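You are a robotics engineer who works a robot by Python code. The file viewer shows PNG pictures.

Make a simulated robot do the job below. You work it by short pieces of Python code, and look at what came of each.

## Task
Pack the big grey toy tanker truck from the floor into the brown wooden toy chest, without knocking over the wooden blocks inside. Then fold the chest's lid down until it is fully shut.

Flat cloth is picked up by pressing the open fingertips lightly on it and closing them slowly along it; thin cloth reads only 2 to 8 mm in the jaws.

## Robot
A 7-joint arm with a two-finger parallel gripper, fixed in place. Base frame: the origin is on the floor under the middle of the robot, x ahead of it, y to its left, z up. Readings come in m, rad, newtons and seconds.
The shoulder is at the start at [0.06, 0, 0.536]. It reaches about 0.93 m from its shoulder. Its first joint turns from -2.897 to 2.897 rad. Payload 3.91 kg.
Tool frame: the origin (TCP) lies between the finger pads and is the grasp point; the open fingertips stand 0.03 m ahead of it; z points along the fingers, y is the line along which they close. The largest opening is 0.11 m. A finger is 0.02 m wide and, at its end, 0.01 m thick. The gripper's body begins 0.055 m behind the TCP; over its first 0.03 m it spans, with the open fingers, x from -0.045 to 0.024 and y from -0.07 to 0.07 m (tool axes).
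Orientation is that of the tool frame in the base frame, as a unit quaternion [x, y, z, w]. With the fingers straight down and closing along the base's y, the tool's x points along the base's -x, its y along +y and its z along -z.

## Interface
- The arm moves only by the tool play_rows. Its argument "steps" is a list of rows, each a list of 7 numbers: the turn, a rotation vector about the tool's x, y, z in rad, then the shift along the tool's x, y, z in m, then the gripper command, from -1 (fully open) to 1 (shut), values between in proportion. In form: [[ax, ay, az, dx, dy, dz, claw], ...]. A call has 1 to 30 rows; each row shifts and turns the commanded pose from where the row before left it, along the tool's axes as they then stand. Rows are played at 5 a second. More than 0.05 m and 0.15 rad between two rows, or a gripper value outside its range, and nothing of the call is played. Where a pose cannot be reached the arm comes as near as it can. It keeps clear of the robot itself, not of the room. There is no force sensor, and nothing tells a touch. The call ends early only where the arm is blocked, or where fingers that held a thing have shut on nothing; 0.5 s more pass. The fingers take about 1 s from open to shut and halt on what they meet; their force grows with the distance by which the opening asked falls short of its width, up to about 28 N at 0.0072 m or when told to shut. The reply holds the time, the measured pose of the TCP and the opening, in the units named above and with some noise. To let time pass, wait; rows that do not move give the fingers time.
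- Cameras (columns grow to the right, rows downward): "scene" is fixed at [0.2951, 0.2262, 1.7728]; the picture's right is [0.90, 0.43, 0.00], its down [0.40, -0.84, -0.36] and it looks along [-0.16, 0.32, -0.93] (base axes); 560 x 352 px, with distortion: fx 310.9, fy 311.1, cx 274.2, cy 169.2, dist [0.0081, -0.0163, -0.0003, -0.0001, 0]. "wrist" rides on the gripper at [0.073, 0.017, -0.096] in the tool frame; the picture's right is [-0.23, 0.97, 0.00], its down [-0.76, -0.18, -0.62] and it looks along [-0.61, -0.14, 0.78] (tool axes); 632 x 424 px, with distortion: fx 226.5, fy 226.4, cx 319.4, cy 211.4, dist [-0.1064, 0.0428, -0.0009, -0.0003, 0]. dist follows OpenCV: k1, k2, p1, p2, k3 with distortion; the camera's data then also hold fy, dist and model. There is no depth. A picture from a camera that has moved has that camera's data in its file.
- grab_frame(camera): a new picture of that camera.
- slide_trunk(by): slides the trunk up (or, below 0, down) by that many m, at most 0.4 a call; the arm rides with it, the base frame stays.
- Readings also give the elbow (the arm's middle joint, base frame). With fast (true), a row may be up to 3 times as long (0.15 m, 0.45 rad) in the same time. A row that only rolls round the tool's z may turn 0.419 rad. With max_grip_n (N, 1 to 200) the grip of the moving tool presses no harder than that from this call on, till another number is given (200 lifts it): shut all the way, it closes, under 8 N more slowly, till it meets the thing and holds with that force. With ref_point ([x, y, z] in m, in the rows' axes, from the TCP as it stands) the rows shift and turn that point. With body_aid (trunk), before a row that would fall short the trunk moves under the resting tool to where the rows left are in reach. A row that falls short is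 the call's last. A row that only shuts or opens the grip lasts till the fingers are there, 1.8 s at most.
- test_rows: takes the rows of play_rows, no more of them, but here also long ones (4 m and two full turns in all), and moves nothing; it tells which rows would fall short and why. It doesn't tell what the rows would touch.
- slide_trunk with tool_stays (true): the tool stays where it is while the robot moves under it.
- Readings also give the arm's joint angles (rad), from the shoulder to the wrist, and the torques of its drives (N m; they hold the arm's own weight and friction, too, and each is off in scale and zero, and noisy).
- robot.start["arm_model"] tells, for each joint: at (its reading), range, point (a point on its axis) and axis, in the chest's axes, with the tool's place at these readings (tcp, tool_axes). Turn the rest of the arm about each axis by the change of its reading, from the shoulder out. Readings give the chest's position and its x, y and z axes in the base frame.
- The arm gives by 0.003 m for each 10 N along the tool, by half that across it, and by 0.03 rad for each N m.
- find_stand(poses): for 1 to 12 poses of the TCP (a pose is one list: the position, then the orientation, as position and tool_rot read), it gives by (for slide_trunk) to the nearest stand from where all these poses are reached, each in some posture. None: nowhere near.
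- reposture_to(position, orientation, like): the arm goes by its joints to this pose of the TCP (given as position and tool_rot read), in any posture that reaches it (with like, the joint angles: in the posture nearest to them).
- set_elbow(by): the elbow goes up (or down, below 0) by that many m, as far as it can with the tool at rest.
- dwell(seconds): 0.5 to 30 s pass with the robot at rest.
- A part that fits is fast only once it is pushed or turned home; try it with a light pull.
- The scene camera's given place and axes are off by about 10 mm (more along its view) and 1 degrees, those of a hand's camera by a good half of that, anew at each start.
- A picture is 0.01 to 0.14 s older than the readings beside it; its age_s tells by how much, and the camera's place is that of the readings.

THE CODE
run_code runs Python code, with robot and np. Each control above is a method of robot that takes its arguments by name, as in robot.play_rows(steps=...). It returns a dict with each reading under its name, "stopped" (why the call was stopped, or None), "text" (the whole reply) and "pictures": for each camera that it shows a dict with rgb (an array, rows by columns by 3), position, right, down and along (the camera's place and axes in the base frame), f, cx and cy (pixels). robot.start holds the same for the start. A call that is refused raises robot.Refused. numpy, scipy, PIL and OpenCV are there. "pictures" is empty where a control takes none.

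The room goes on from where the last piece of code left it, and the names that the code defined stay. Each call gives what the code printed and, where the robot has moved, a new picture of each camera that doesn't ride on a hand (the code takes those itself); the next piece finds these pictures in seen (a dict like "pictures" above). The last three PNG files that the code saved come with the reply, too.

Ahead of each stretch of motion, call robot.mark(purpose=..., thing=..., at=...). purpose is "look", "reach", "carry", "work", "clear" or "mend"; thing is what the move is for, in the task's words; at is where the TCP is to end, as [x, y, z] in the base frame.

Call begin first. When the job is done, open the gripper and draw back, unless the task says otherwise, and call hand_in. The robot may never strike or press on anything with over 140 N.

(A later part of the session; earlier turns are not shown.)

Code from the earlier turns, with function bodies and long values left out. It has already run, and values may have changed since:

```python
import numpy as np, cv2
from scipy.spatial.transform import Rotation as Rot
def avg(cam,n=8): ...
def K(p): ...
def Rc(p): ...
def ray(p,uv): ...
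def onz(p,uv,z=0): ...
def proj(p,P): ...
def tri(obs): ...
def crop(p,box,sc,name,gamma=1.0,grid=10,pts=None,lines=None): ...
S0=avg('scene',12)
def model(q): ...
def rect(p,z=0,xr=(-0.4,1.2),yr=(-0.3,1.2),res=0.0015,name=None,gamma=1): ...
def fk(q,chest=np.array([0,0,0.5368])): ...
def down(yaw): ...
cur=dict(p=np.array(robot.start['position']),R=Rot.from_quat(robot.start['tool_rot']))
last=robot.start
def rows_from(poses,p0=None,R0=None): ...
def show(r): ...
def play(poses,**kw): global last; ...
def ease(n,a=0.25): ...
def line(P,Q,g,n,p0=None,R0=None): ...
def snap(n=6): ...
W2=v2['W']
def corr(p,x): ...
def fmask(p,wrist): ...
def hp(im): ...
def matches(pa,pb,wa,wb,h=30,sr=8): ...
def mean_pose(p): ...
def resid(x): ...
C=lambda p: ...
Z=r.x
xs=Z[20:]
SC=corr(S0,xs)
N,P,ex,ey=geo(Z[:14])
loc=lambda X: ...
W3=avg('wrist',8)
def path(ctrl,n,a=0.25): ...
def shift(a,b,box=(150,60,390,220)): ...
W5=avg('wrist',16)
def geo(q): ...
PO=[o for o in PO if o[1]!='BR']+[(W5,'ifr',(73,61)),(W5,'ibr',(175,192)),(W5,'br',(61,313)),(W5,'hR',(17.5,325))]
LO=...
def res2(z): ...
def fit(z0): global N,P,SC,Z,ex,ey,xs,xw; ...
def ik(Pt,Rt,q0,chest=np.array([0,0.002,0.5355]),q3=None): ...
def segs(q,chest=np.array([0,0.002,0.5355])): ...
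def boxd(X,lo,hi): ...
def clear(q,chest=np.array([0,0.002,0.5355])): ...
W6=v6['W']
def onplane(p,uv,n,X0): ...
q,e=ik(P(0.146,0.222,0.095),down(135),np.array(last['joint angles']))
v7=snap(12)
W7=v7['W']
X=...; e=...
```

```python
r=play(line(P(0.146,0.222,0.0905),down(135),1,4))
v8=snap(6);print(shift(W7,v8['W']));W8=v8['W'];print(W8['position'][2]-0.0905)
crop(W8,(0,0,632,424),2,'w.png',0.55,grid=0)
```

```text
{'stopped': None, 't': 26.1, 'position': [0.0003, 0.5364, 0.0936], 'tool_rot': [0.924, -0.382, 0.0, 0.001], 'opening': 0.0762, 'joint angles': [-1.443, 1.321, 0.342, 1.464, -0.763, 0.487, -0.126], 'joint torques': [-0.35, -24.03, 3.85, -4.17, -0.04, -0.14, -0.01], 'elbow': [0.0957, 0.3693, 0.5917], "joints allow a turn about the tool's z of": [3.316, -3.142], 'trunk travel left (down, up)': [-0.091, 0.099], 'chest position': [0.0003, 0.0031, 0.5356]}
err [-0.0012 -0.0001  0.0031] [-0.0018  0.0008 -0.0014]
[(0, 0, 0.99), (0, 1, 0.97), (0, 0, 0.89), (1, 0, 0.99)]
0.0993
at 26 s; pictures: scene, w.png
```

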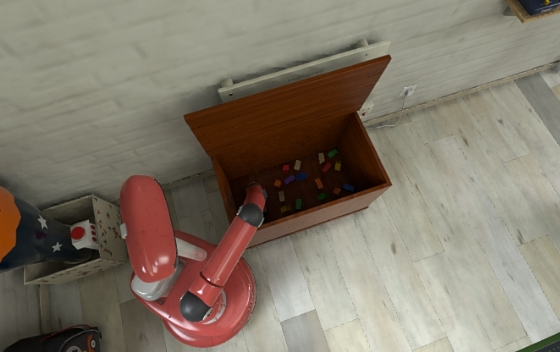

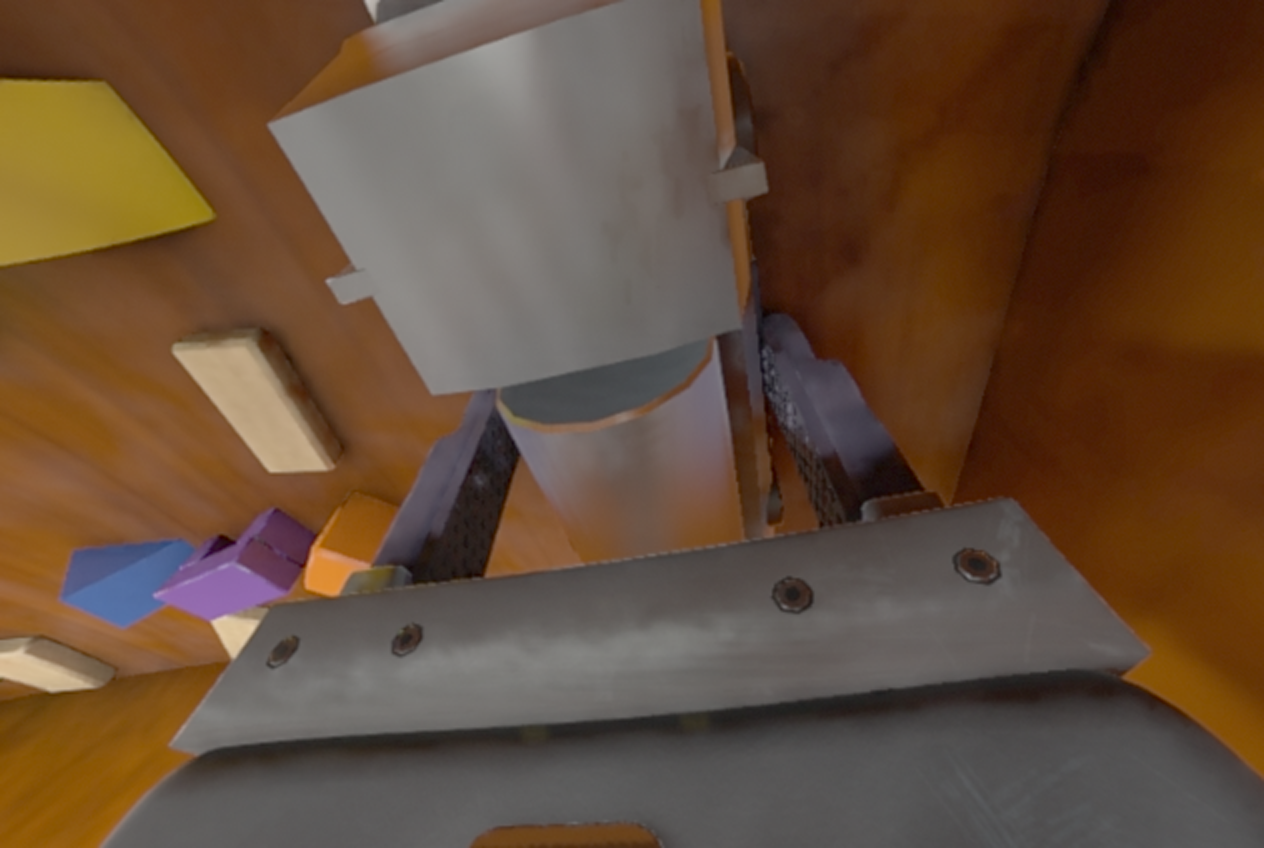

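```python
Q=P(0.146,0.222,0.089)
robot.mark(purpose='clear',thing='big grey toy tanker truck',at=list(Q))
r=play([(Q,down(135),1),(Q,down(135),-0.9)])
v9=snap(6);print(shift(W8,v9['W']));W9=v9['W']
crop(W9,(0,0,632,424),2,'w.png',0.55,grid=0)
crop(S0,(170,30,410,170),6,'a.png',0.8,grid=0,lines=[(N['hL'],N['hR']),(N['tL'],N['tR']),(N['bl'],N['br'])])
```

```text
{'stopped': None, 't': 27.0, 'position': [0.001, 0.5376, 0.0907], 'tool_rot': [0.924, -0.382, 0.0, 0.001], 'opening': 0.1045, 'joint angles': [-1.443, 1.33, 0.344, 1.454, -0.761, 0.49, -0.129], 'joint torques': [-0.74, -22.78, 3.53, -3.92, -0.03, 0.05, 0.03], 'elbow': [0.0948, 0.3706, 0.5931], "joints allow a turn about the tool's z of": [3.316, -3.142], 'trunk travel left (down, up)': [-0.091, 0.099], 'chest position': [0.0003, 0.003, 0.5356]}
err [-0.0005  0.0011  0.0017] [-0.0018  0.0008 -0.0014]
[(-6, -2, 1.0), (-3, 2, 0.97), (3, 0, 0.95), (-10, 4, 0.94)]
at 27 s; pictures: scene, w.png, a.png
```

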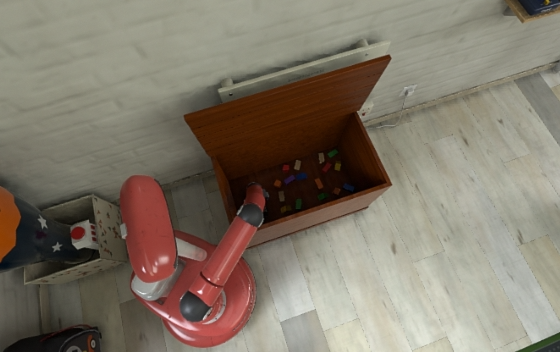

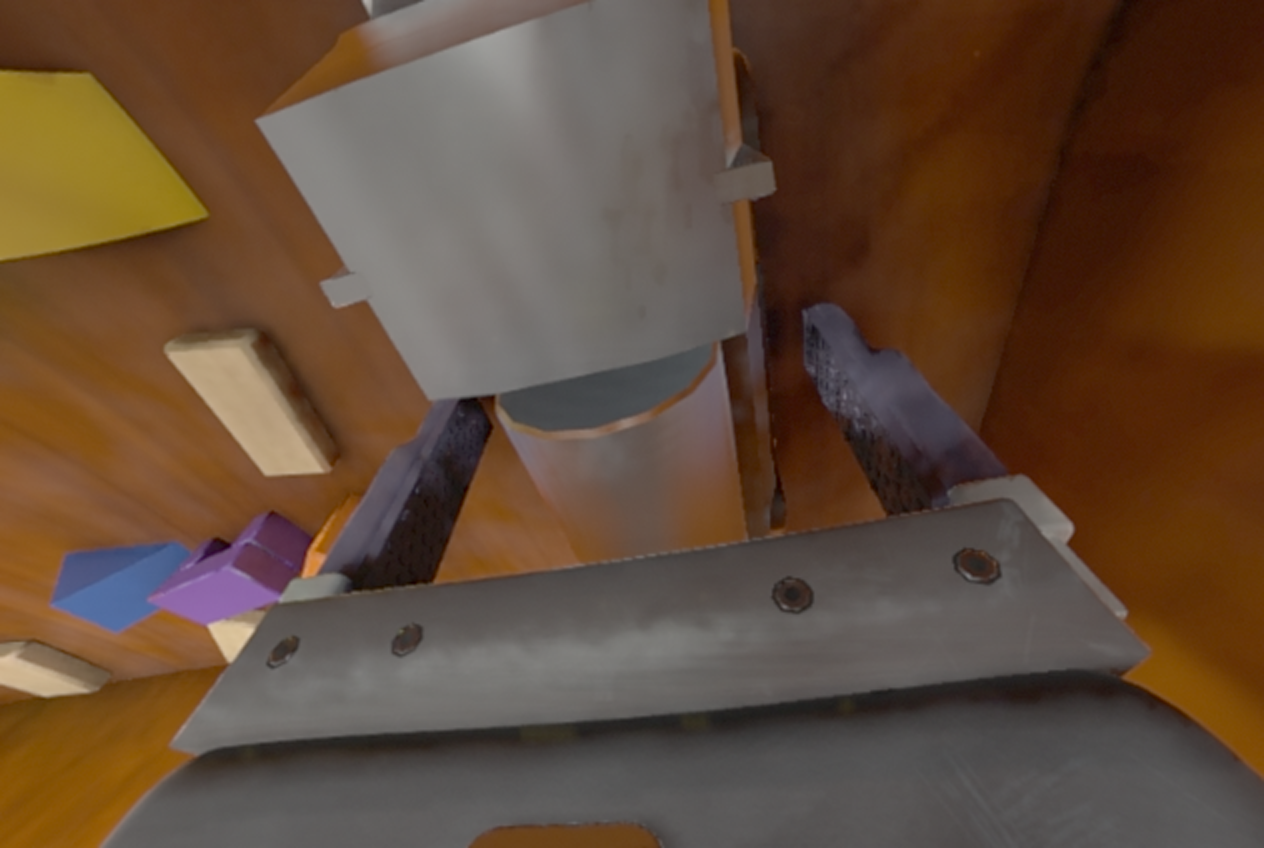

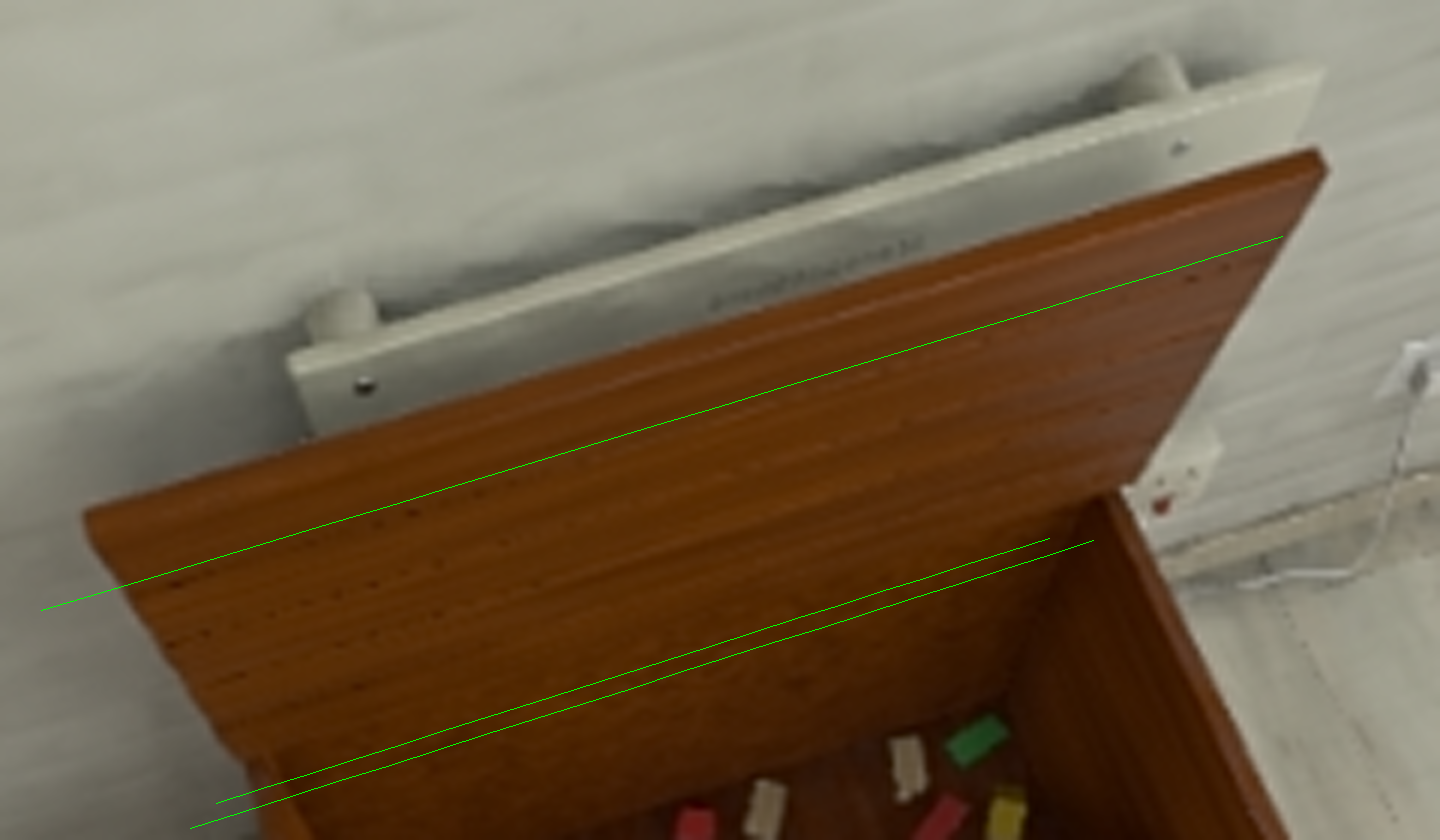

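```python
ez=np.array([0,0,1.])
for u in[(227,78),(363,39)]:print('spacer at wall',loc(onplane(SC,u,ey,P(0,0.495,0))))
for b in(0.42,0.44,0.46):print('heater',loc(onplane(SC,(219,92),ey,P(0,b,0))),loc(onplane(SC,(230.5,94),ey,P(0,b,0))))
print('head',[onz(SC,u,1.0) for u in[(140,177),(120,200),(170,220),(175,265),(150,283)]])
def Rp(psi):
    s,c=np.sin(np.radians(psi)),np.cos(np.radians(psi))
    return Rot.from_matrix(np.array([-ex,s*ey+c*ez,c*ey-s*ez]).T)
chU=np.array([0,0.003,0.6345])
A=0.16
def outpath(p0,n=29):
    ctrl=[[*p0,0],[p0[0],p0[1],0.40,0],[*P(0.15,0.21,0.62),0.3],[*P(A,0.19,0.88),0.85],[*P(A,0.235,0.965),1],[*P(A,0.28,0.962),1]]
    X=path(ctrl,n,0.2);out=[]
    i0=int(np.argmax(X[:,2]>0.36));w=np.r_[np.zeros(i0),ease(n-i0-2,0.2),1,1]
    for x,s in zip(X,w):
        yaw=135+(np.degrees(Z[2])-135)*s
        out.append((x[:3],Rot.from_rotvec(ex*np.radians(42)*s**1.5)*down(yaw),-0.9+0.4*s))
    return out
ps=outpath(P(0.146,0.222,0.189))
print((ps[-1][1].inv()*Rp(48)).magnitude())
rw=np.array(rows_from(ps,P(0.146,0.222,0.189),down(135)));print(np.linalg.norm(rw[:,:3],axis=1).max(),np.linalg.norm(rw[:,3:6],axis=1).max())
q=np.array(last['joint angles'])
for i,(p_,R_,g) in enumerate(ps):
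    q,e=ik(p_,R_,q,chU)
    if i%2==0:print(loc(p_),np.round(q,2),round(e,3),min(clear(q,chU).values()),np.round(fk(q,chU)[2][3],2))
for al in np.linspace(85,0,18):
    psi=np.interp(al,[0,45,85],[32,45,48]);a_=np.radians(al)
    p_=P(A,0.385-0.4*np.cos(a_),0.49+0.4*np.sin(a_))
    q,e=ik(p_,Rp(psi),q,chU);print(round(al),np.round(q,2),round(e,3),np.round(fk(q,chU)[2][3],2),np.round(fk(q,chU)[2][5],2))
```

```text
spacer at wall [0.1718 0.495  0.8319]
spacer at wall [0.7065 0.495  0.8302]
heater [0.1288 0.42   0.8706] [0.165  0.42   0.8406]
heater [0.1289 0.44   0.8423] [0.1661 0.44   0.8114]
heater [0.1289 0.46   0.814 ] [0.1673 0.46   0.7822]
head [array([-0.1434,  0.2796,  1.    ]), array([-0.1539,  0.2047,  1.    ]), array([-0.009 ,  0.2185,  1.    ]), array([0.0613, 0.1324, 1.    ]), array([0.0303, 0.0715, 1.    ])]
1.1527756336890508e-16
0.11664535398528196 0.03501448679461515
[0.146 0.222 0.192] [-1.44  1.33  0.34  1.46 -0.76  0.49 -0.13] 0.0 (0.122, 'left') [0.09 0.37 0.69]
[0.146  0.222  0.2162] [-1.43  1.27  0.35  1.5  -0.75  0.5  -0.13] 0.0 (0.124, 'left') [0.1  0.37 0.71]
[0.1461 0.2217 0.2645] [-1.4   1.17  0.39  1.58 -0.73  0.55 -0.14] 0.0 (0.127, 'left') [0.1  0.36 0.75]
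[0.1464 0.2209 0.3327] [-1.36  1.03  0.45  1.65 -0.68  0.63 -0.17] 0.0 (0.128, 'left') [0.11 0.34 0.8 ]
[0.1469 0.2194 0.4027] [-1.31  0.89  0.51  1.69 -0.61  0.73 -0.17] 0.0 (0.129, 'left') [0.12 0.31 0.84]
[0.1478 0.217  0.4727] [-1.26  0.76  0.56  1.71 -0.5   0.8  -0.11] 0.0 (0.135, 'back') [0.12 0.28 0.89]
[0.1491 0.2136 0.5426] [-1.21  0.62  0.6   1.71 -0.37  0.86 -0.02] 0.0 (0.143, 'back') [0.13 0.24 0.92]
[0.1508 0.2094 0.6125] [-1.14  0.5   0.64  1.69 -0.23  0.92  0.06] 0.0 (0.152, 'back') [0.12 0.2  0.95]
[0.1528 0.2049 0.6823] [-1.08  0.39  0.66  1.64 -0.08  0.99  0.14] 0.0 (0.163, 'back') [0.12 0.16 0.97]
[0.1551 0.2016 0.7522] [-1.02  0.3   0.66  1.55  0.06  1.07  0.24] 0.0 (0.173, 'back') [0.11 0.13 0.98]
[0.1573 0.2017 0.8222] [-0.98  0.25  0.66  1.44  0.18  1.16  0.38] 0.0 (0.18, 'back') [0.11 0.12 0.99]
[0.1591 0.2106 0.8916] [-0.99  0.25  0.65  1.28  0.27  1.23  0.57] 0.0 (0.186, 'back') [0.11 0.12 0.99]
[0.1599 0.2364 0.9454] [-1.06  0.31  0.64  1.07  0.27  1.28  0.79] 0.0 (0.187, 'back') [0.11 0.14 0.98]
[0.16   0.2679 0.9617] [-1.17  0.39  0.62  0.93  0.21  1.3   0.91] 0.0 (0.172, 'back') [0.1  0.17 0.97]
[0.16  0.28  0.962] [-1.22  0.42  0.62  0.88  0.18  1.31  0.94] 0.0 (0.163, 'back') [0.1  0.18 0.96]
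85 [-1.34  0.52  0.59  0.95  0.11  1.12  0.97] 0.0 [0.09 0.21 0.94] [0.02 0.54 1.04]
80 [-1.22  0.42  0.62  1.12  0.2   1.07  0.89] 0.0 [0.1  0.18 0.96] [0.04 0.51 1.04]
75 [-1.1   0.34  0.64  1.26  0.3   1.03  0.79] 0.0 [0.11 0.15 0.98] [0.07 0.49 1.03]
70 [-1.    0.26  0.65  1.4   0.41  1.    0.67] 0.0 [0.11 0.12 0.99] [0.09 0.47 1.02]
65 [-0.9   0.19  0.65  1.52  0.52  1.    0.54] 0.0 [0.1  0.09 1.  ] [0.12 0.44 1.  ]
60 [-0.83  0.13  0.63  1.63  0.62  1.    0.41] 0.0 [0.1  0.08 1.  ] [0.14 0.42 0.98]
55 [-0.77  0.08  0.6   1.73  0.71  1.    0.27] 0.0 [0.09 0.06 1.01] [0.16 0.4  0.96]
50 [-0.72  0.05  0.56  1.83  0.79  1.01  0.15] 0.0 [0.08 0.05 1.01] [0.18 0.38 0.94]
45 [-0.68  0.03  0.53  1.92  0.84  1.01  0.02] 0.0 [0.08 0.04 1.01] [0.2  0.36 0.92]
40 [-0.64  0.03  0.5   2.01  0.92  1.   -0.12] 0.0 [0.08 0.04 1.01] [0.22 0.34 0.89]
35 [-0.61  0.04  0.47  2.09  0.98  0.99 -0.27] 0.0 [0.09 0.04 1.01] [0.24 0.32 0.86]
30 [-0.58  0.08  0.45  2.16  1.04  0.98 -0.41] 0.0 [0.1  0.05 1.01] [0.25 0.31 0.82]
25 [-0.55  0.13  0.44  2.22  1.09  0.96 -0.55] 0.0 [0.12 0.06 1.  ] [0.27 0.29 0.79]
20 [-0.52  0.2   0.43  2.27  1.14  0.93 -0.69] 0.0 [0.15 0.07 0.99] [0.28 0.28 0.75]
15 [-0.5   0.29  0.42  2.31  1.19  0.9  -0.84] 0.0 [0.18 0.08 0.98] [0.29 0.27 0.71]
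10 [-0.48  0.39  0.41  2.33  1.24  0.87 -0.98] 0.0 [0.21 0.1  0.97] [0.29 0.26 0.68]
5 [-0.46  0.5   0.4   2.34  1.3   0.84 -1.12] 0.0 [0.24 0.11 0.95] [0.3  0.26 0.64]
0 [-0.46  0.62  0.4   2.34  1.35  0.81 -1.26] 0.0 [0.27 0.12 0.92] [0.3  0.26 0.6 ]
at 27 s; pictures: none, as the robot has not moved
```

```python
robot.mark(purpose='clear',thing='big grey toy tanker truck',at=list(P(0.146,0.222,0.187)))
r=robot.slide_trunk(by=0.097);show(r);last=r
cur['p']=cur['p']+[0,0,0.097];print(np.array(r['position'])-cur['p'])
def outpath(p0,n=27):
    ctrl=[[*p0,0],[p0[0],p0[1],0.40,0],[*P(0.15,0.21,0.62),0.3],[*P(A,0.195,0.86),0.85],[*P(A,0.235,0.947),1],[*P(A,0.28,0.945),1]]
    X=path(ctrl,n,0.2);out=[]
    i0=int(np.argmax(X[:,2]>0.36));w=np.r_[np.zeros(i0),ease(n-i0-1,0.2),1]
    for x,s in zip(X,w):
        yaw=135+(np.degrees(Z[2])-135)*s
        out.append((x[:3],Rot.from_rotvec(ex*np.radians(35)*s**1.5)*down(yaw),-0.9+0.45*s))
    return out
ps=outpath(cur['p'])
rw=np.array(rows_from(ps));print(np.linalg.norm(rw[:,:3],axis=1).max(),np.linalg.norm(rw[:,3:6],axis=1).max())
print(robot.test_rows(steps=rows_from(ps))['text'])
v10=snap(4);crop(v10['W'],(0,0,632,424),2,'w.png',0.55,grid=0)
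```

```text
{'stopped': None, 't': 28.7, 'position': [0.0004, 0.5372, 0.1876], 'tool_rot': [0.924, -0.382, 0.0, 0.001], 'opening': 0.1045, 'joint angles': [-1.435, 1.326, 0.356, 1.459, -0.784, 0.497, -0.115], 'joint torques': [-0.55, -23.14, 3.67, -3.22, 0.07, -0.04, 0.09], 'elbow': [0.1014, 0.369, 0.6859], 'trunk travel left (down, up)': [-0.188, 0.002], 'chest position': [0.0001, 0.0024, 0.6291]}
[-0.0011  0.0007  0.0016]
0.11685190444671911 0.0368162759113545
every row is in reach
at 29 s; pictures: scene, w.png
```

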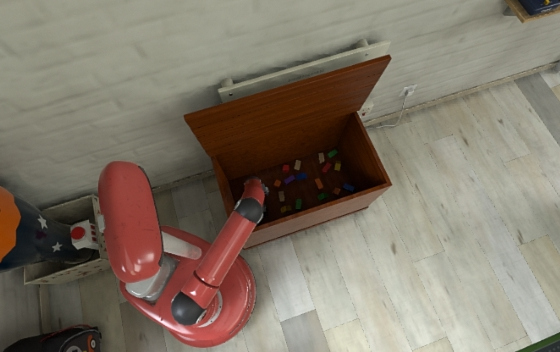

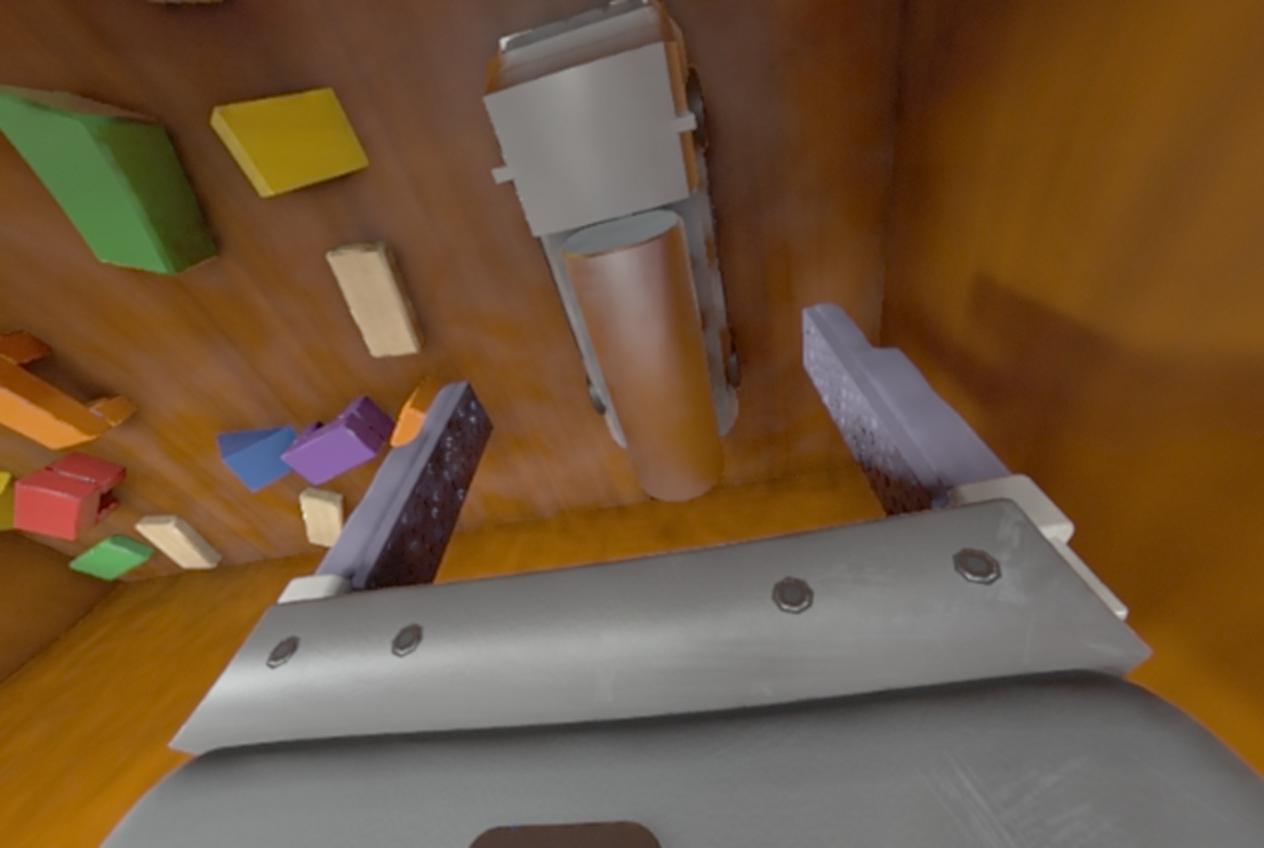

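```python
robot.mark(purpose='reach',thing="chest's lid",at=list(P(A,0.338,0.885)))
r=play(ps)
v11=snap(10);W11=v11['W'];S11=v11['S']
crop(C(W11),(0,0,632,424),2,'w.png',0.6,grid=0)
crop(C(W11),(0,0,632,424),2,'a.png',0.6,grid=0,lines=[(P(0.05,0,0)-P(0,0,0)+N[a],N[b]) for a,b in[('hL','hR'),('tL','tR'),('uL','uR'),('bl','br'),('FL','FR')]])
```

```text
{'stopped': None, 't': 34.6, 'position': [-0.0293, 0.5887, 0.9471], 'tool_rot': [-0.367, 0.88, 0.278, -0.115], 'opening': 0.0803, 'joint angles': [-1.293, 0.476, 0.611, 0.761, 0.054, 1.449, 0.995], 'joint torques': [-0.23, -16.87, 2.64, -6.83, 0.44, -0.68, 0.0], 'elbow': [0.0957, 0.1959, 0.9537], "joints allow a turn about the tool's z of": [2.094, -4.189], 'trunk travel left (down, up)': [-0.188, 0.002], 'chest position': [-0.001, 0.0022, 0.6325]}
err [0.0004 0.0013 0.0021] [-0.0004  0.0005 -0.0036]
at 35 s; pictures: scene, w.png, a.png
```

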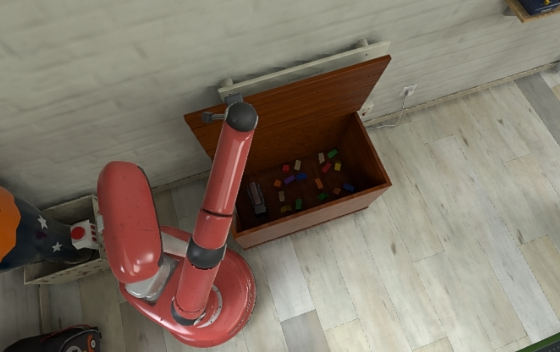

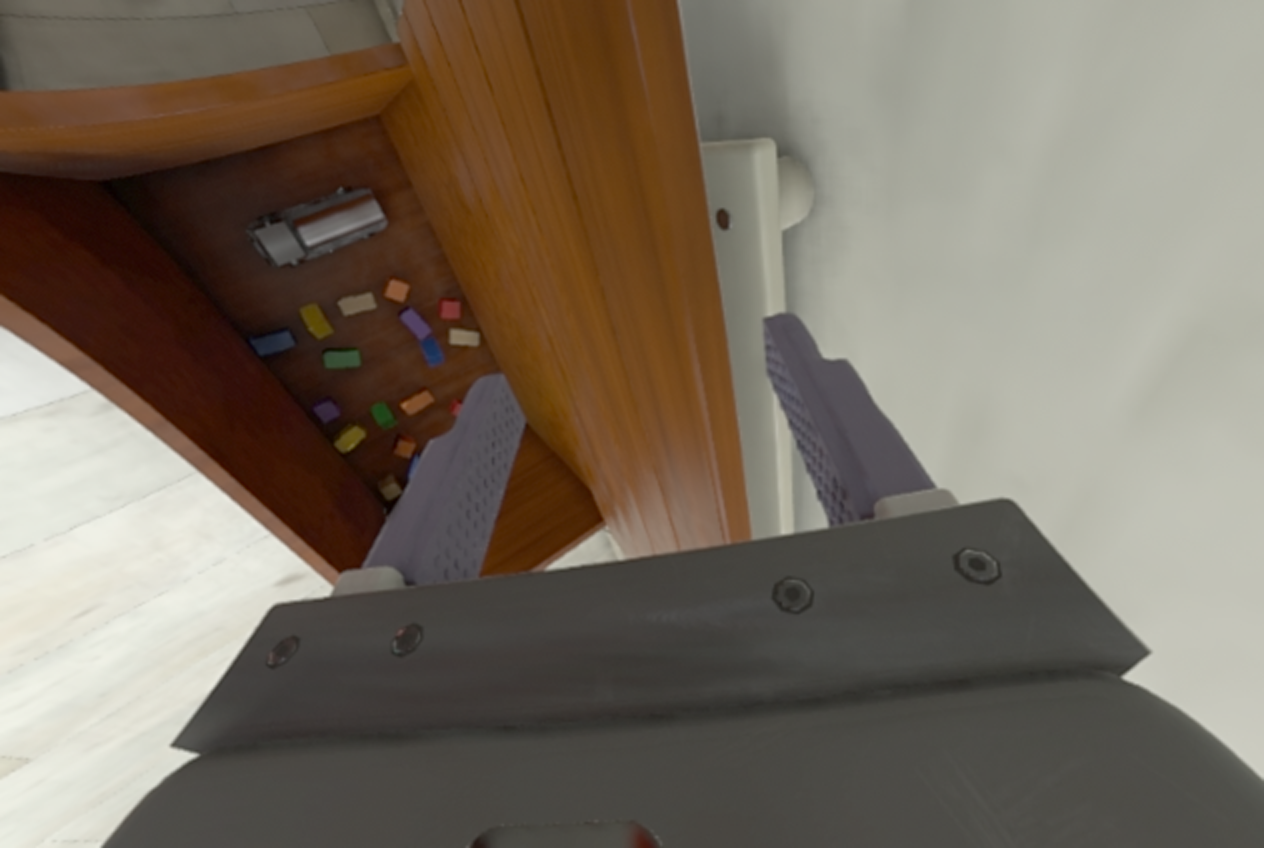

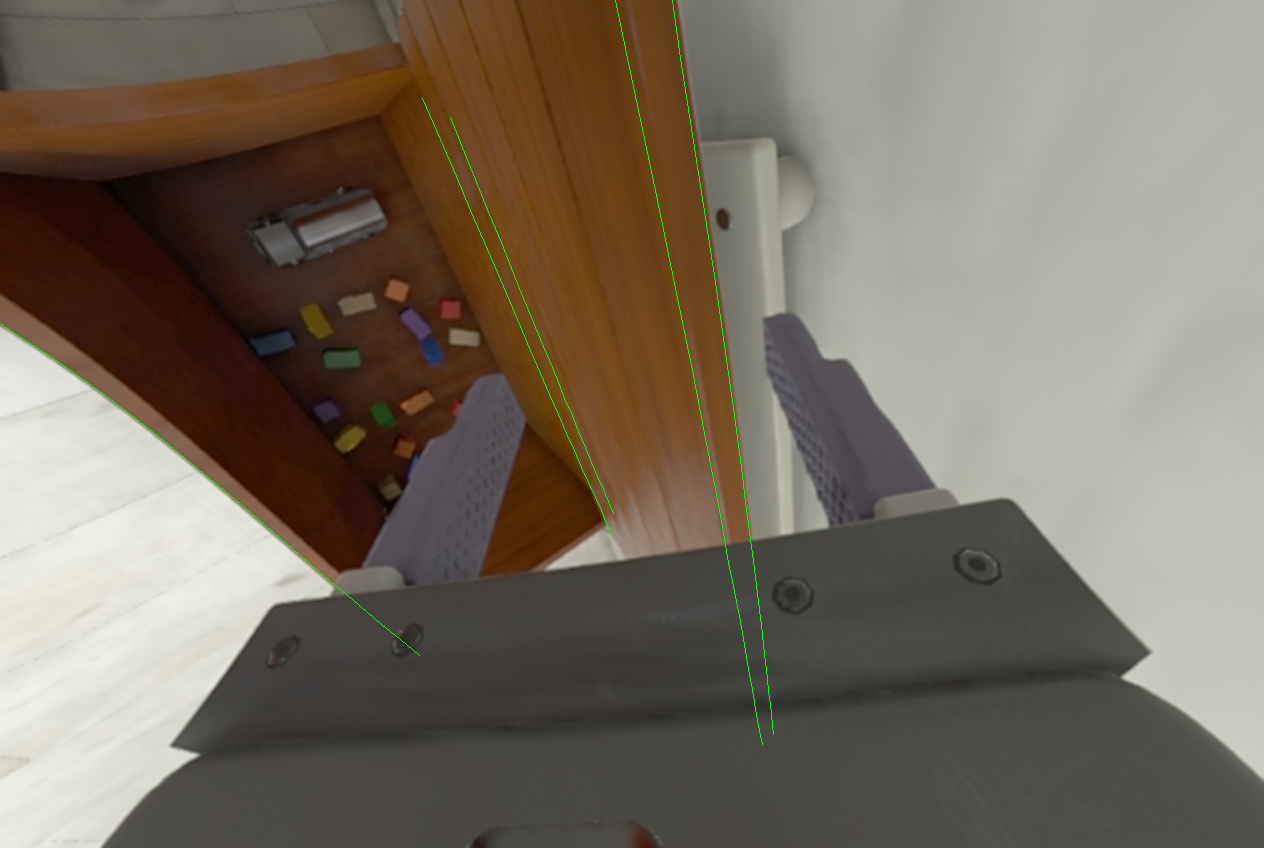

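```python
crop(W11,(165,0,245,70),13,'a.png',0.55,grid=5)
crop(W11,(260,215,390,295),10,'b.png',0.7,grid=5)
crop(W11,(270,0,370,100),9,'c.png',0.6,grid=10)
```

```text
at 35 s; pictures: a.png, b.png, c.png
```

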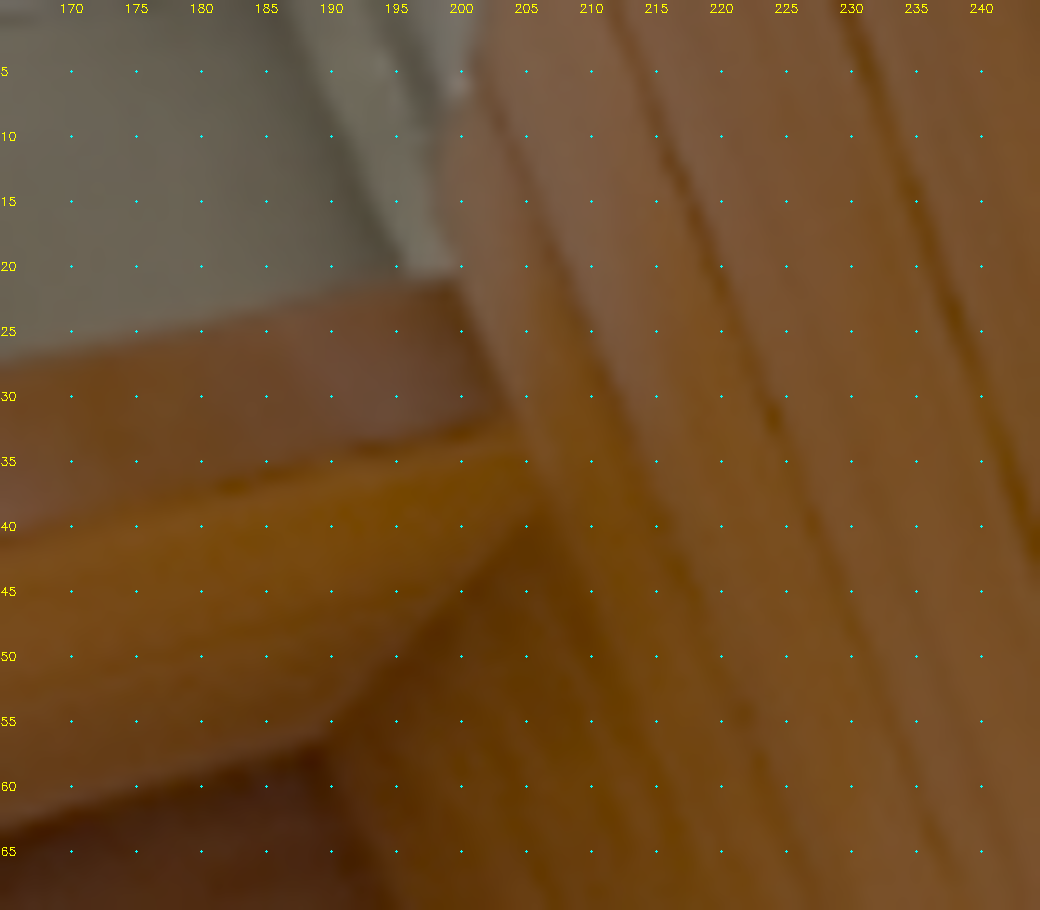

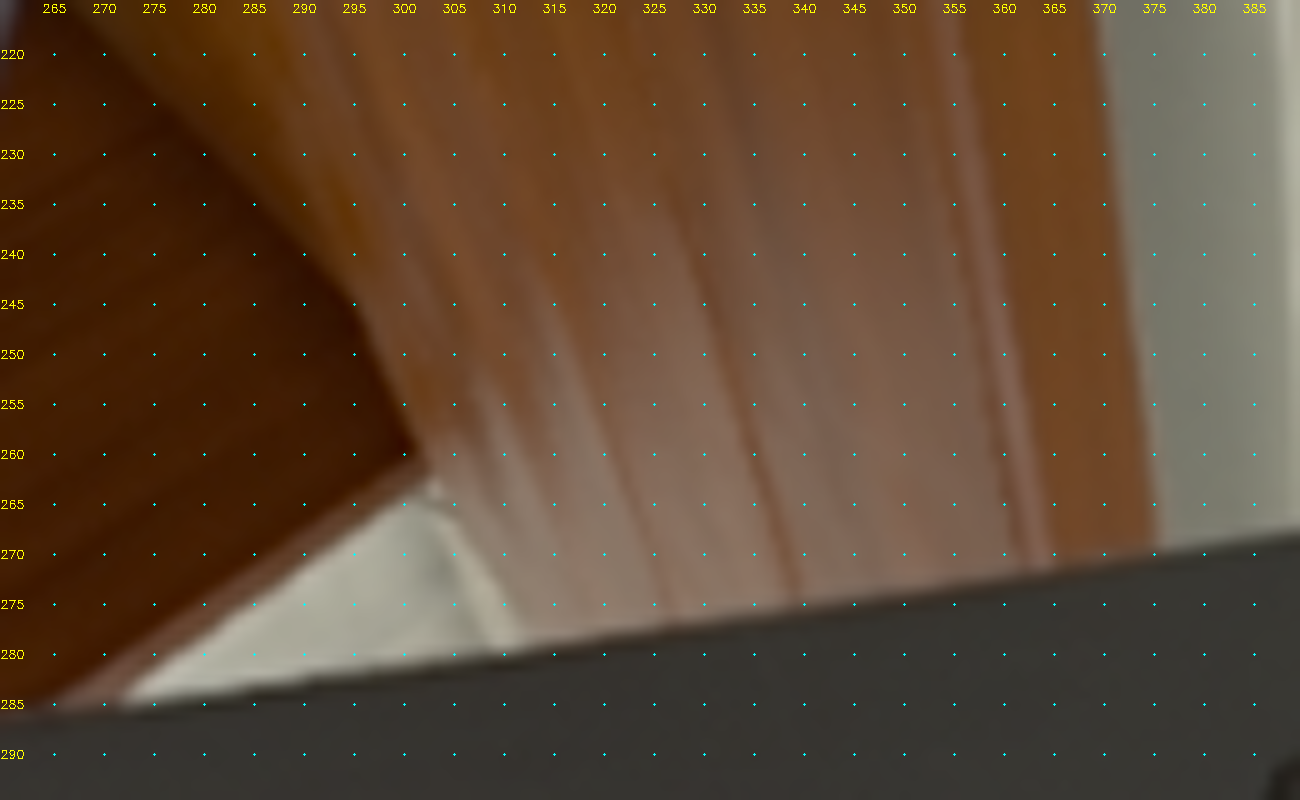

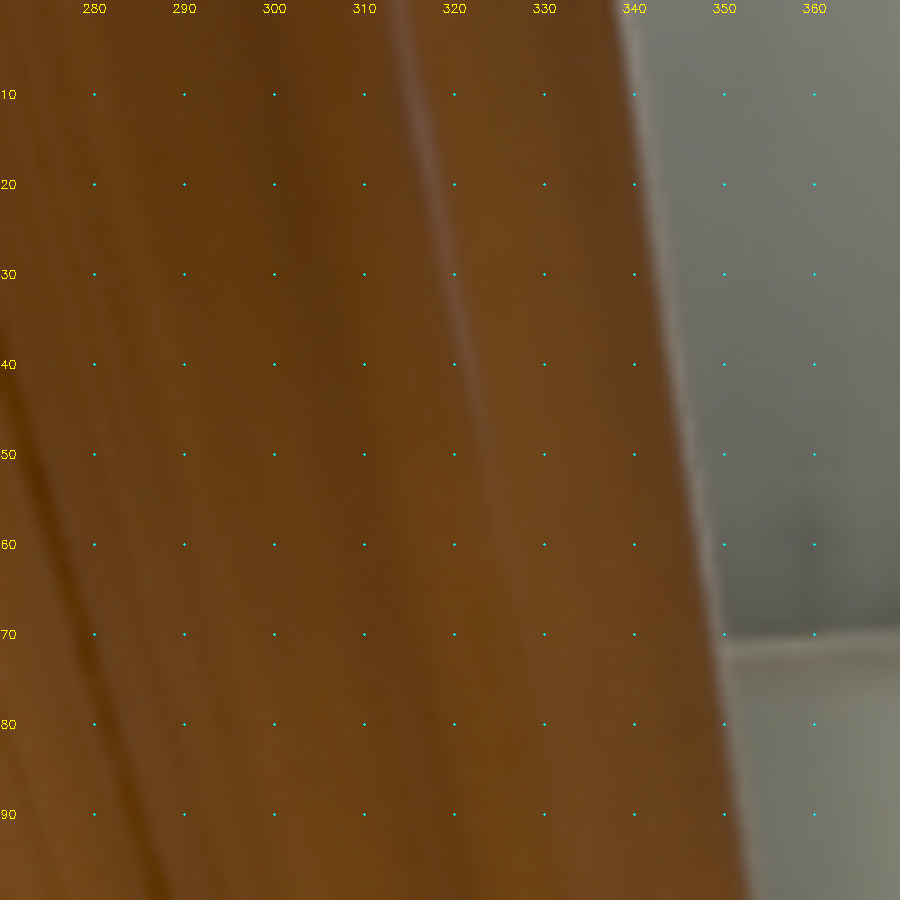

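```python
PO+=[(W11,'hL',(197.7,15.5)),(W11,'hR',(303.5,263)),(W11,'ibl',(189.5,56.5))]
LO+=[(W11,'uL','uR',[(339.8,2),(349.8,70),(354,98),(370,220),(375.5,268)]),(W11,'tL','tR',[(314.3,2),(321.5,40),(355,220),(363.5,270)]),
 (W11,'hL','tL',[(202.3,0)]),(W11,'hR','tR',[(312,278.5)]),(W11,'FL','BL',[(170,26.3),(195,21.5)]),(W11,'fl','bl',[(170,39.7),(200,32.5)]),(W11,'FR','BR',[(273,283.7),(298,265.3)]),
 (W7,'ifl','ibl',[(522.5,10),(503,80),(483,170),(467,240)])]
fit(Z)
for k in('hL','tL','uL','tR'):print(k,N[k],loc(N[k]))
for u in[(48,317.3),(57,315.2),(47,319.5)]:
    print([loc(onplane(C(W5),u,ex,P(a,0,0))) for a in(0.68,0.70,0.72,0.73)])
crop(W5,(10,295,140,335),11,'a.png',0.55,grid=5)
```

```text
[('x0', 0.0539, 0.0011), ('y0', 0.2769, 0.0005), ('yaw', 0.7838, 0.0015), ('L', 0.7192, 0.0013), ('D', 0.4157, 0.0013), ('H', 0.4738, 0.0009), ('ang', 1.4835, 0.0056), ('LL', 0.4043, 0.0036), ('t', 0.0177, 0.0004), ('pl', 0.0063, 0.0008), ('ph', 0.0593, 0.0026), ('fz', 0.0499, 0.0011), ('ov', 0.002, 0.001), ('lt', 0.017, 0.0007), ('hb', -0.043, 0.0013), ('hz', 0.0248, 0.0008)]
[ 0.003  -0.0035  0.008   0.0027 -0.0033  0.0025 -0.0239 -0.0216 -0.0075
  0.0011  0.0107 -0.0104]
[-0.4  0.4  0.1  0.3  0.2 -0.2 -0.1  0.2 -0.7 -0.2  0.4  0.1 -0.8  0.8
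 -0.2  0.4  0.   0.4  0.1 -0.5  0.  -0.   0.  -0.   0.   0.  -0.   0.3
  0.1  0.  -0.4 -0.6 -0.9  0.1  0.3 -0.4 -1.1 -0.8  1.  -0.1  0.  -0.4
  0.1  0.2  2.2  4.4 -0.7 -0.5 -0.3  0.1  0.1 -0.   0.9 -0.  -0.3  0.3
  0.3  0.   0.  -0.2 -0.5  0.2  0.   0.1  0.1 -0.1 -0.1 -0.  -0.1  0.4
 -0.1 -0.1  0.2 -0.   0.5  0.8  0.3 -0.5  0.3  0.2 -0.  -0.2  0.1  0.1
 -0.2 -1.1 -0.3 -0.  -0.2 -0.1 -0.1 -0.3  0.   0.3  0.3 -0.1  0.2  0.4
 -0.2  0.4  0.2 -0.1 -1.3 -0.2 -0.3 -0.1  0.   0.1 -0.1 -0.2 -0.2  0.3
  0.5 -0.4 -0.3  0.4  0.7  0.4  1.2  0.1  0.3 -0.1 -0.1  0.2 -0.6  0.4
  0.2 -0.2 -0.7]
hL [-0.2106  0.5394  0.4987] [-0.002   0.3727  0.4987]
tL [-0.1857  0.5145  0.9014] [-0.002   0.3374  0.9014]
uL [-0.1976  0.5265  0.9029] [-0.002   0.3544  0.9029]
tR [0.3266 1.025  0.9014] [0.7212 0.3374 0.9014]
[array([0.68  , 0.3766, 0.4928]), array([0.7   , 0.386 , 0.4863]), array([0.72  , 0.3954, 0.4797]), array([0.73  , 0.4001, 0.4765])]
[array([0.68  , 0.3843, 0.4864]), array([0.7   , 0.3939, 0.4796]), array([0.72  , 0.4036, 0.4729]), array([0.73  , 0.4085, 0.4695])]
[array([0.68  , 0.3782, 0.4957]), array([0.7   , 0.3876, 0.4893]), array([0.72  , 0.3971, 0.4829]), array([0.73  , 0.4018, 0.4796])]
at 35 s; pictures: a.png
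```

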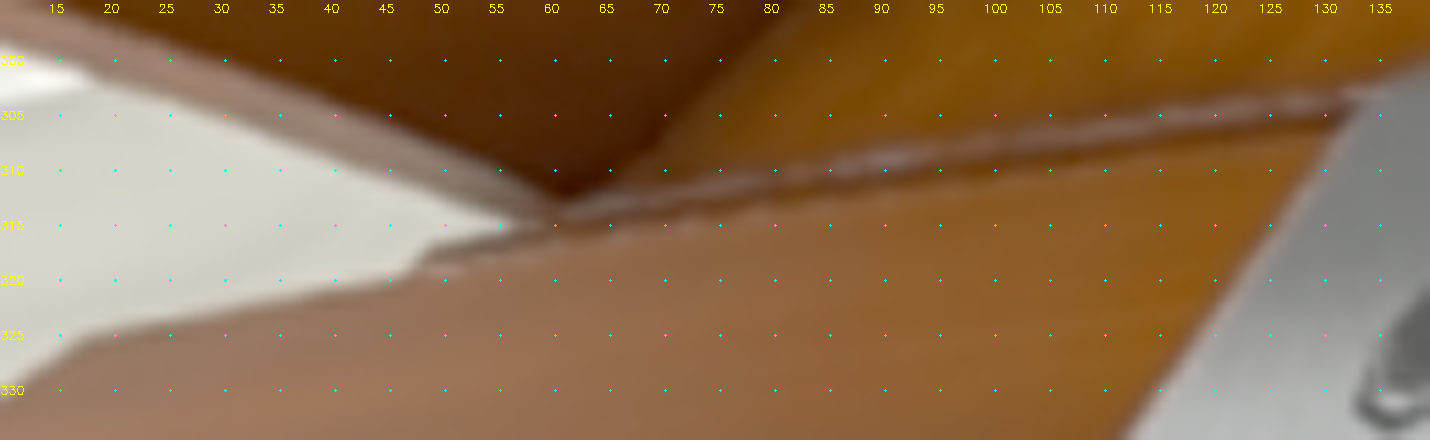

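```python
hinge=np.array([0.390,0.500]);RL=0.404
claw=lambda w:float(1-2*w/0.11)
def fork(al,psi,uy,uz,w):
    a=np.radians(al);U=P(A,hinge[0]-RL*np.cos(a),hinge[1]+RL*np.sin(a));R=Rp(psi)
    return (U-R.apply([0,uy,uz])-np.array([0,0.001,0.002]),R,claw(w))
cur['R']=cur['R']
U0=P(A,0.3548,0.9025)-np.array([0,0.001,0.002]);u0=Rp(55).inv().apply(U0-cur['p']);print(u0)
ss=ease(8,0.3)
ps=[fork(85,55,0.021+(u0[1]-0.021)*max(0,1-s/0.5)**1.5,u0[2]+(-0.008-u0[2])*s,w) for s,w in zip(ss,[.08,.08,.08,.08,.075,.07,.065,.06])]
print(robot.test_rows(steps=rows_from(ps))['text'])
robot.mark(purpose='reach',thing="chest's lid",at=list(ps[-1][0]))
r=play(ps)
def lidlines(al):
    a=np.radians(al);l=np.array([-np.cos(a),np.sin(a)]);n=np.array([np.sin(a),np.cos(a)])
    U=hinge+RL*l;T=U-0.018*n;H=hinge-0.018*n
    return [(P(0.05,*U),P(0.721,*U)),(P(0.05,*T),P(0.721,*T)),(P(0.721,*T),P(0.721,*H)),(P(0.0,*H),P(0.721,*H))]
v12=snap(8);W12=v12['W']
crop(C(W12),(0,0,632,424),2,'w.png',0.6,grid=0,lines=lidlines(85))
```

```text
[0.0007 0.0361 0.0796]
every row is in reach
{'stopped': None, 't': 37.4, 'position': [-0.0747, 0.6286, 0.8837], 'tool_rot': [-0.365, 0.881, 0.277, -0.114], 'opening': 0.0598, 'joint angles': [-1.386, 0.552, 0.586, 0.838, 0.002, 1.285, 1.033], 'joint torques': [-1.15, -18.35, 2.67, -7.32, 0.39, -0.51, 0.12], 'elbow': [0.081, 0.2233, 0.9337], "joints allow a turn about the tool's z of": [2.094, -4.363], 'trunk travel left (down, up)': [-0.188, 0.002], 'chest position': [-0.0011, 0.0025, 0.6325]}
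err [-0.0004 -0.0026  0.0018] [ 0.0022 -0.0003 -0.0019]
at 37 s; pictures: scene, w.png
```

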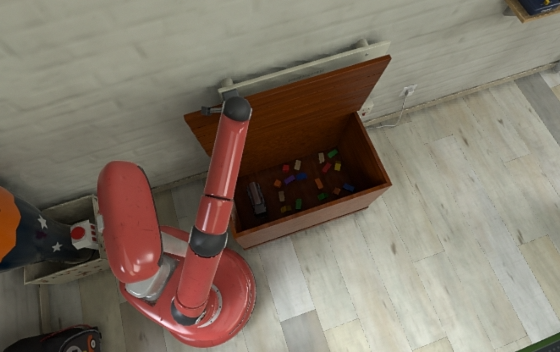

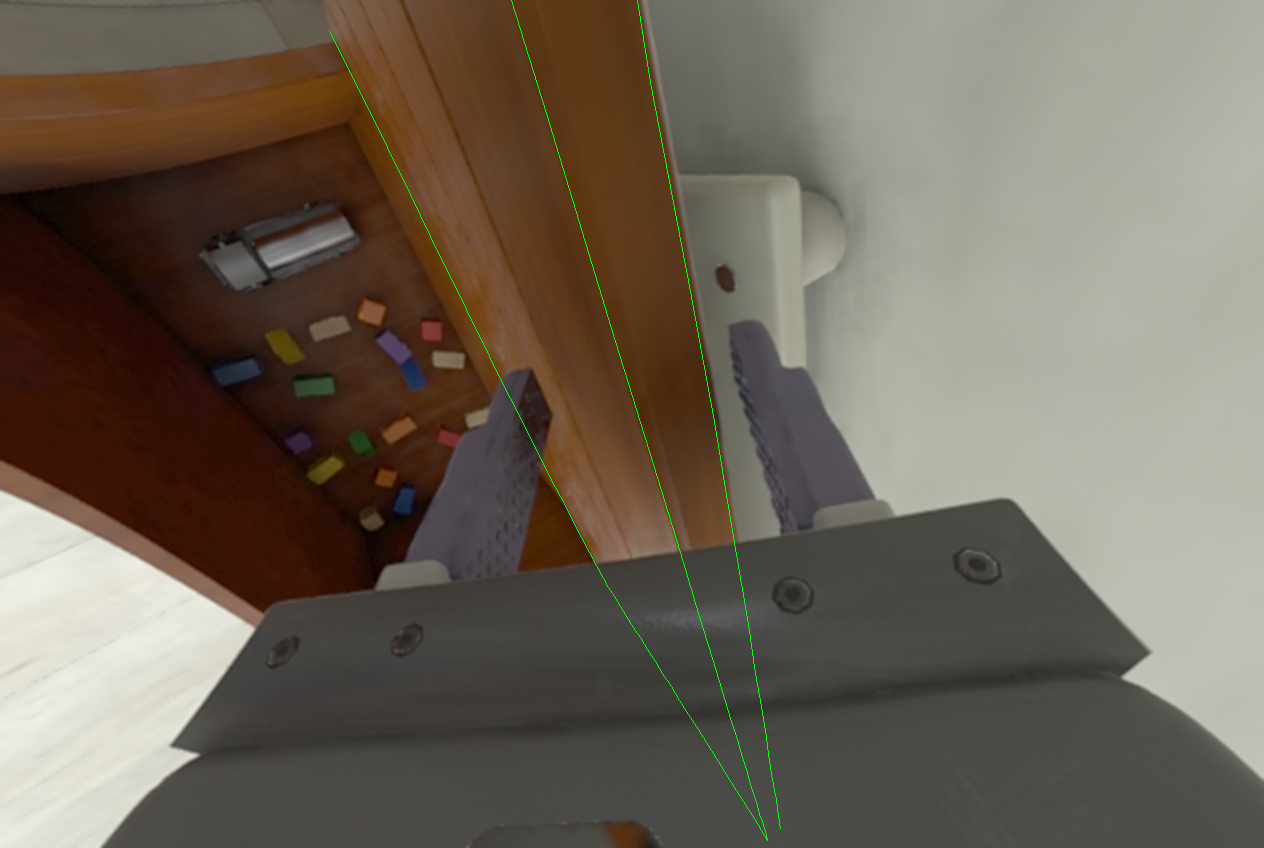

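```python
ss=ease(14,0.25);ps=[]
for s in ss:
    al=86.2-(86.2-55)*s;psi=55-4*s;w=0.06-0.02*s
    ps.append(fork(al,psi,w/2,-0.008+0.005*(1-min(1,s*4)),w))
print(np.array(rows_from(ps))[:4]);print(robot.test_rows(steps=rows_from(ps))['text'])
robot.mark(purpose='work',thing="chest's lid",at=list(ps[-1][0]))
r=play(ps)
v13=snap(8);W13=v13['W']
crop(C(W13),(0,0,632,424),2,'w.png',0.6,grid=0,lines=lidlines(55))
crop(corr(v13['S'],xs),(170,30,440,260),5,'a.png',0.7,grid=0,lines=lidlines(55))
```

```text
[[-0.0009 -0.      0.      0.     -0.0041 -0.0019 -0.086 ]
 [-0.0028  0.     -0.     -0.     -0.0073 -0.0036 -0.0713]
 [-0.0047 -0.     -0.     -0.     -0.0123 -0.0056 -0.0467]
 [-0.0066  0.      0.     -0.     -0.0176 -0.0072 -0.0123]]
every row is in reach
{'stopped': None, 't': 40.4, 'position': [0.0639, 0.4947, 0.8127], 'tool_rot': [-0.361, 0.871, 0.308, -0.128], 'opening': 0.0403, 'joint angles': [-0.74, 0.089, 0.644, 1.693, 0.59, 1.044, 0.368], 'joint torques': [-0.27, -9.59, 0.2, -7.46, 0.32, 0.04, 0.1], 'elbow': [0.0898, 0.0611, 1.0031], "joints allow a turn about the tool's z of": [2.618, -4.712], 'trunk travel left (down, up)': [-0.188, 0.002], 'chest position': [-0.0009, 0.0018, 0.6324]}
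err [0.001  0.0012 0.0026] [ 0.0006  0.0019 -0.0014]
at 40 s; pictures: scene, w.png, a.png
```

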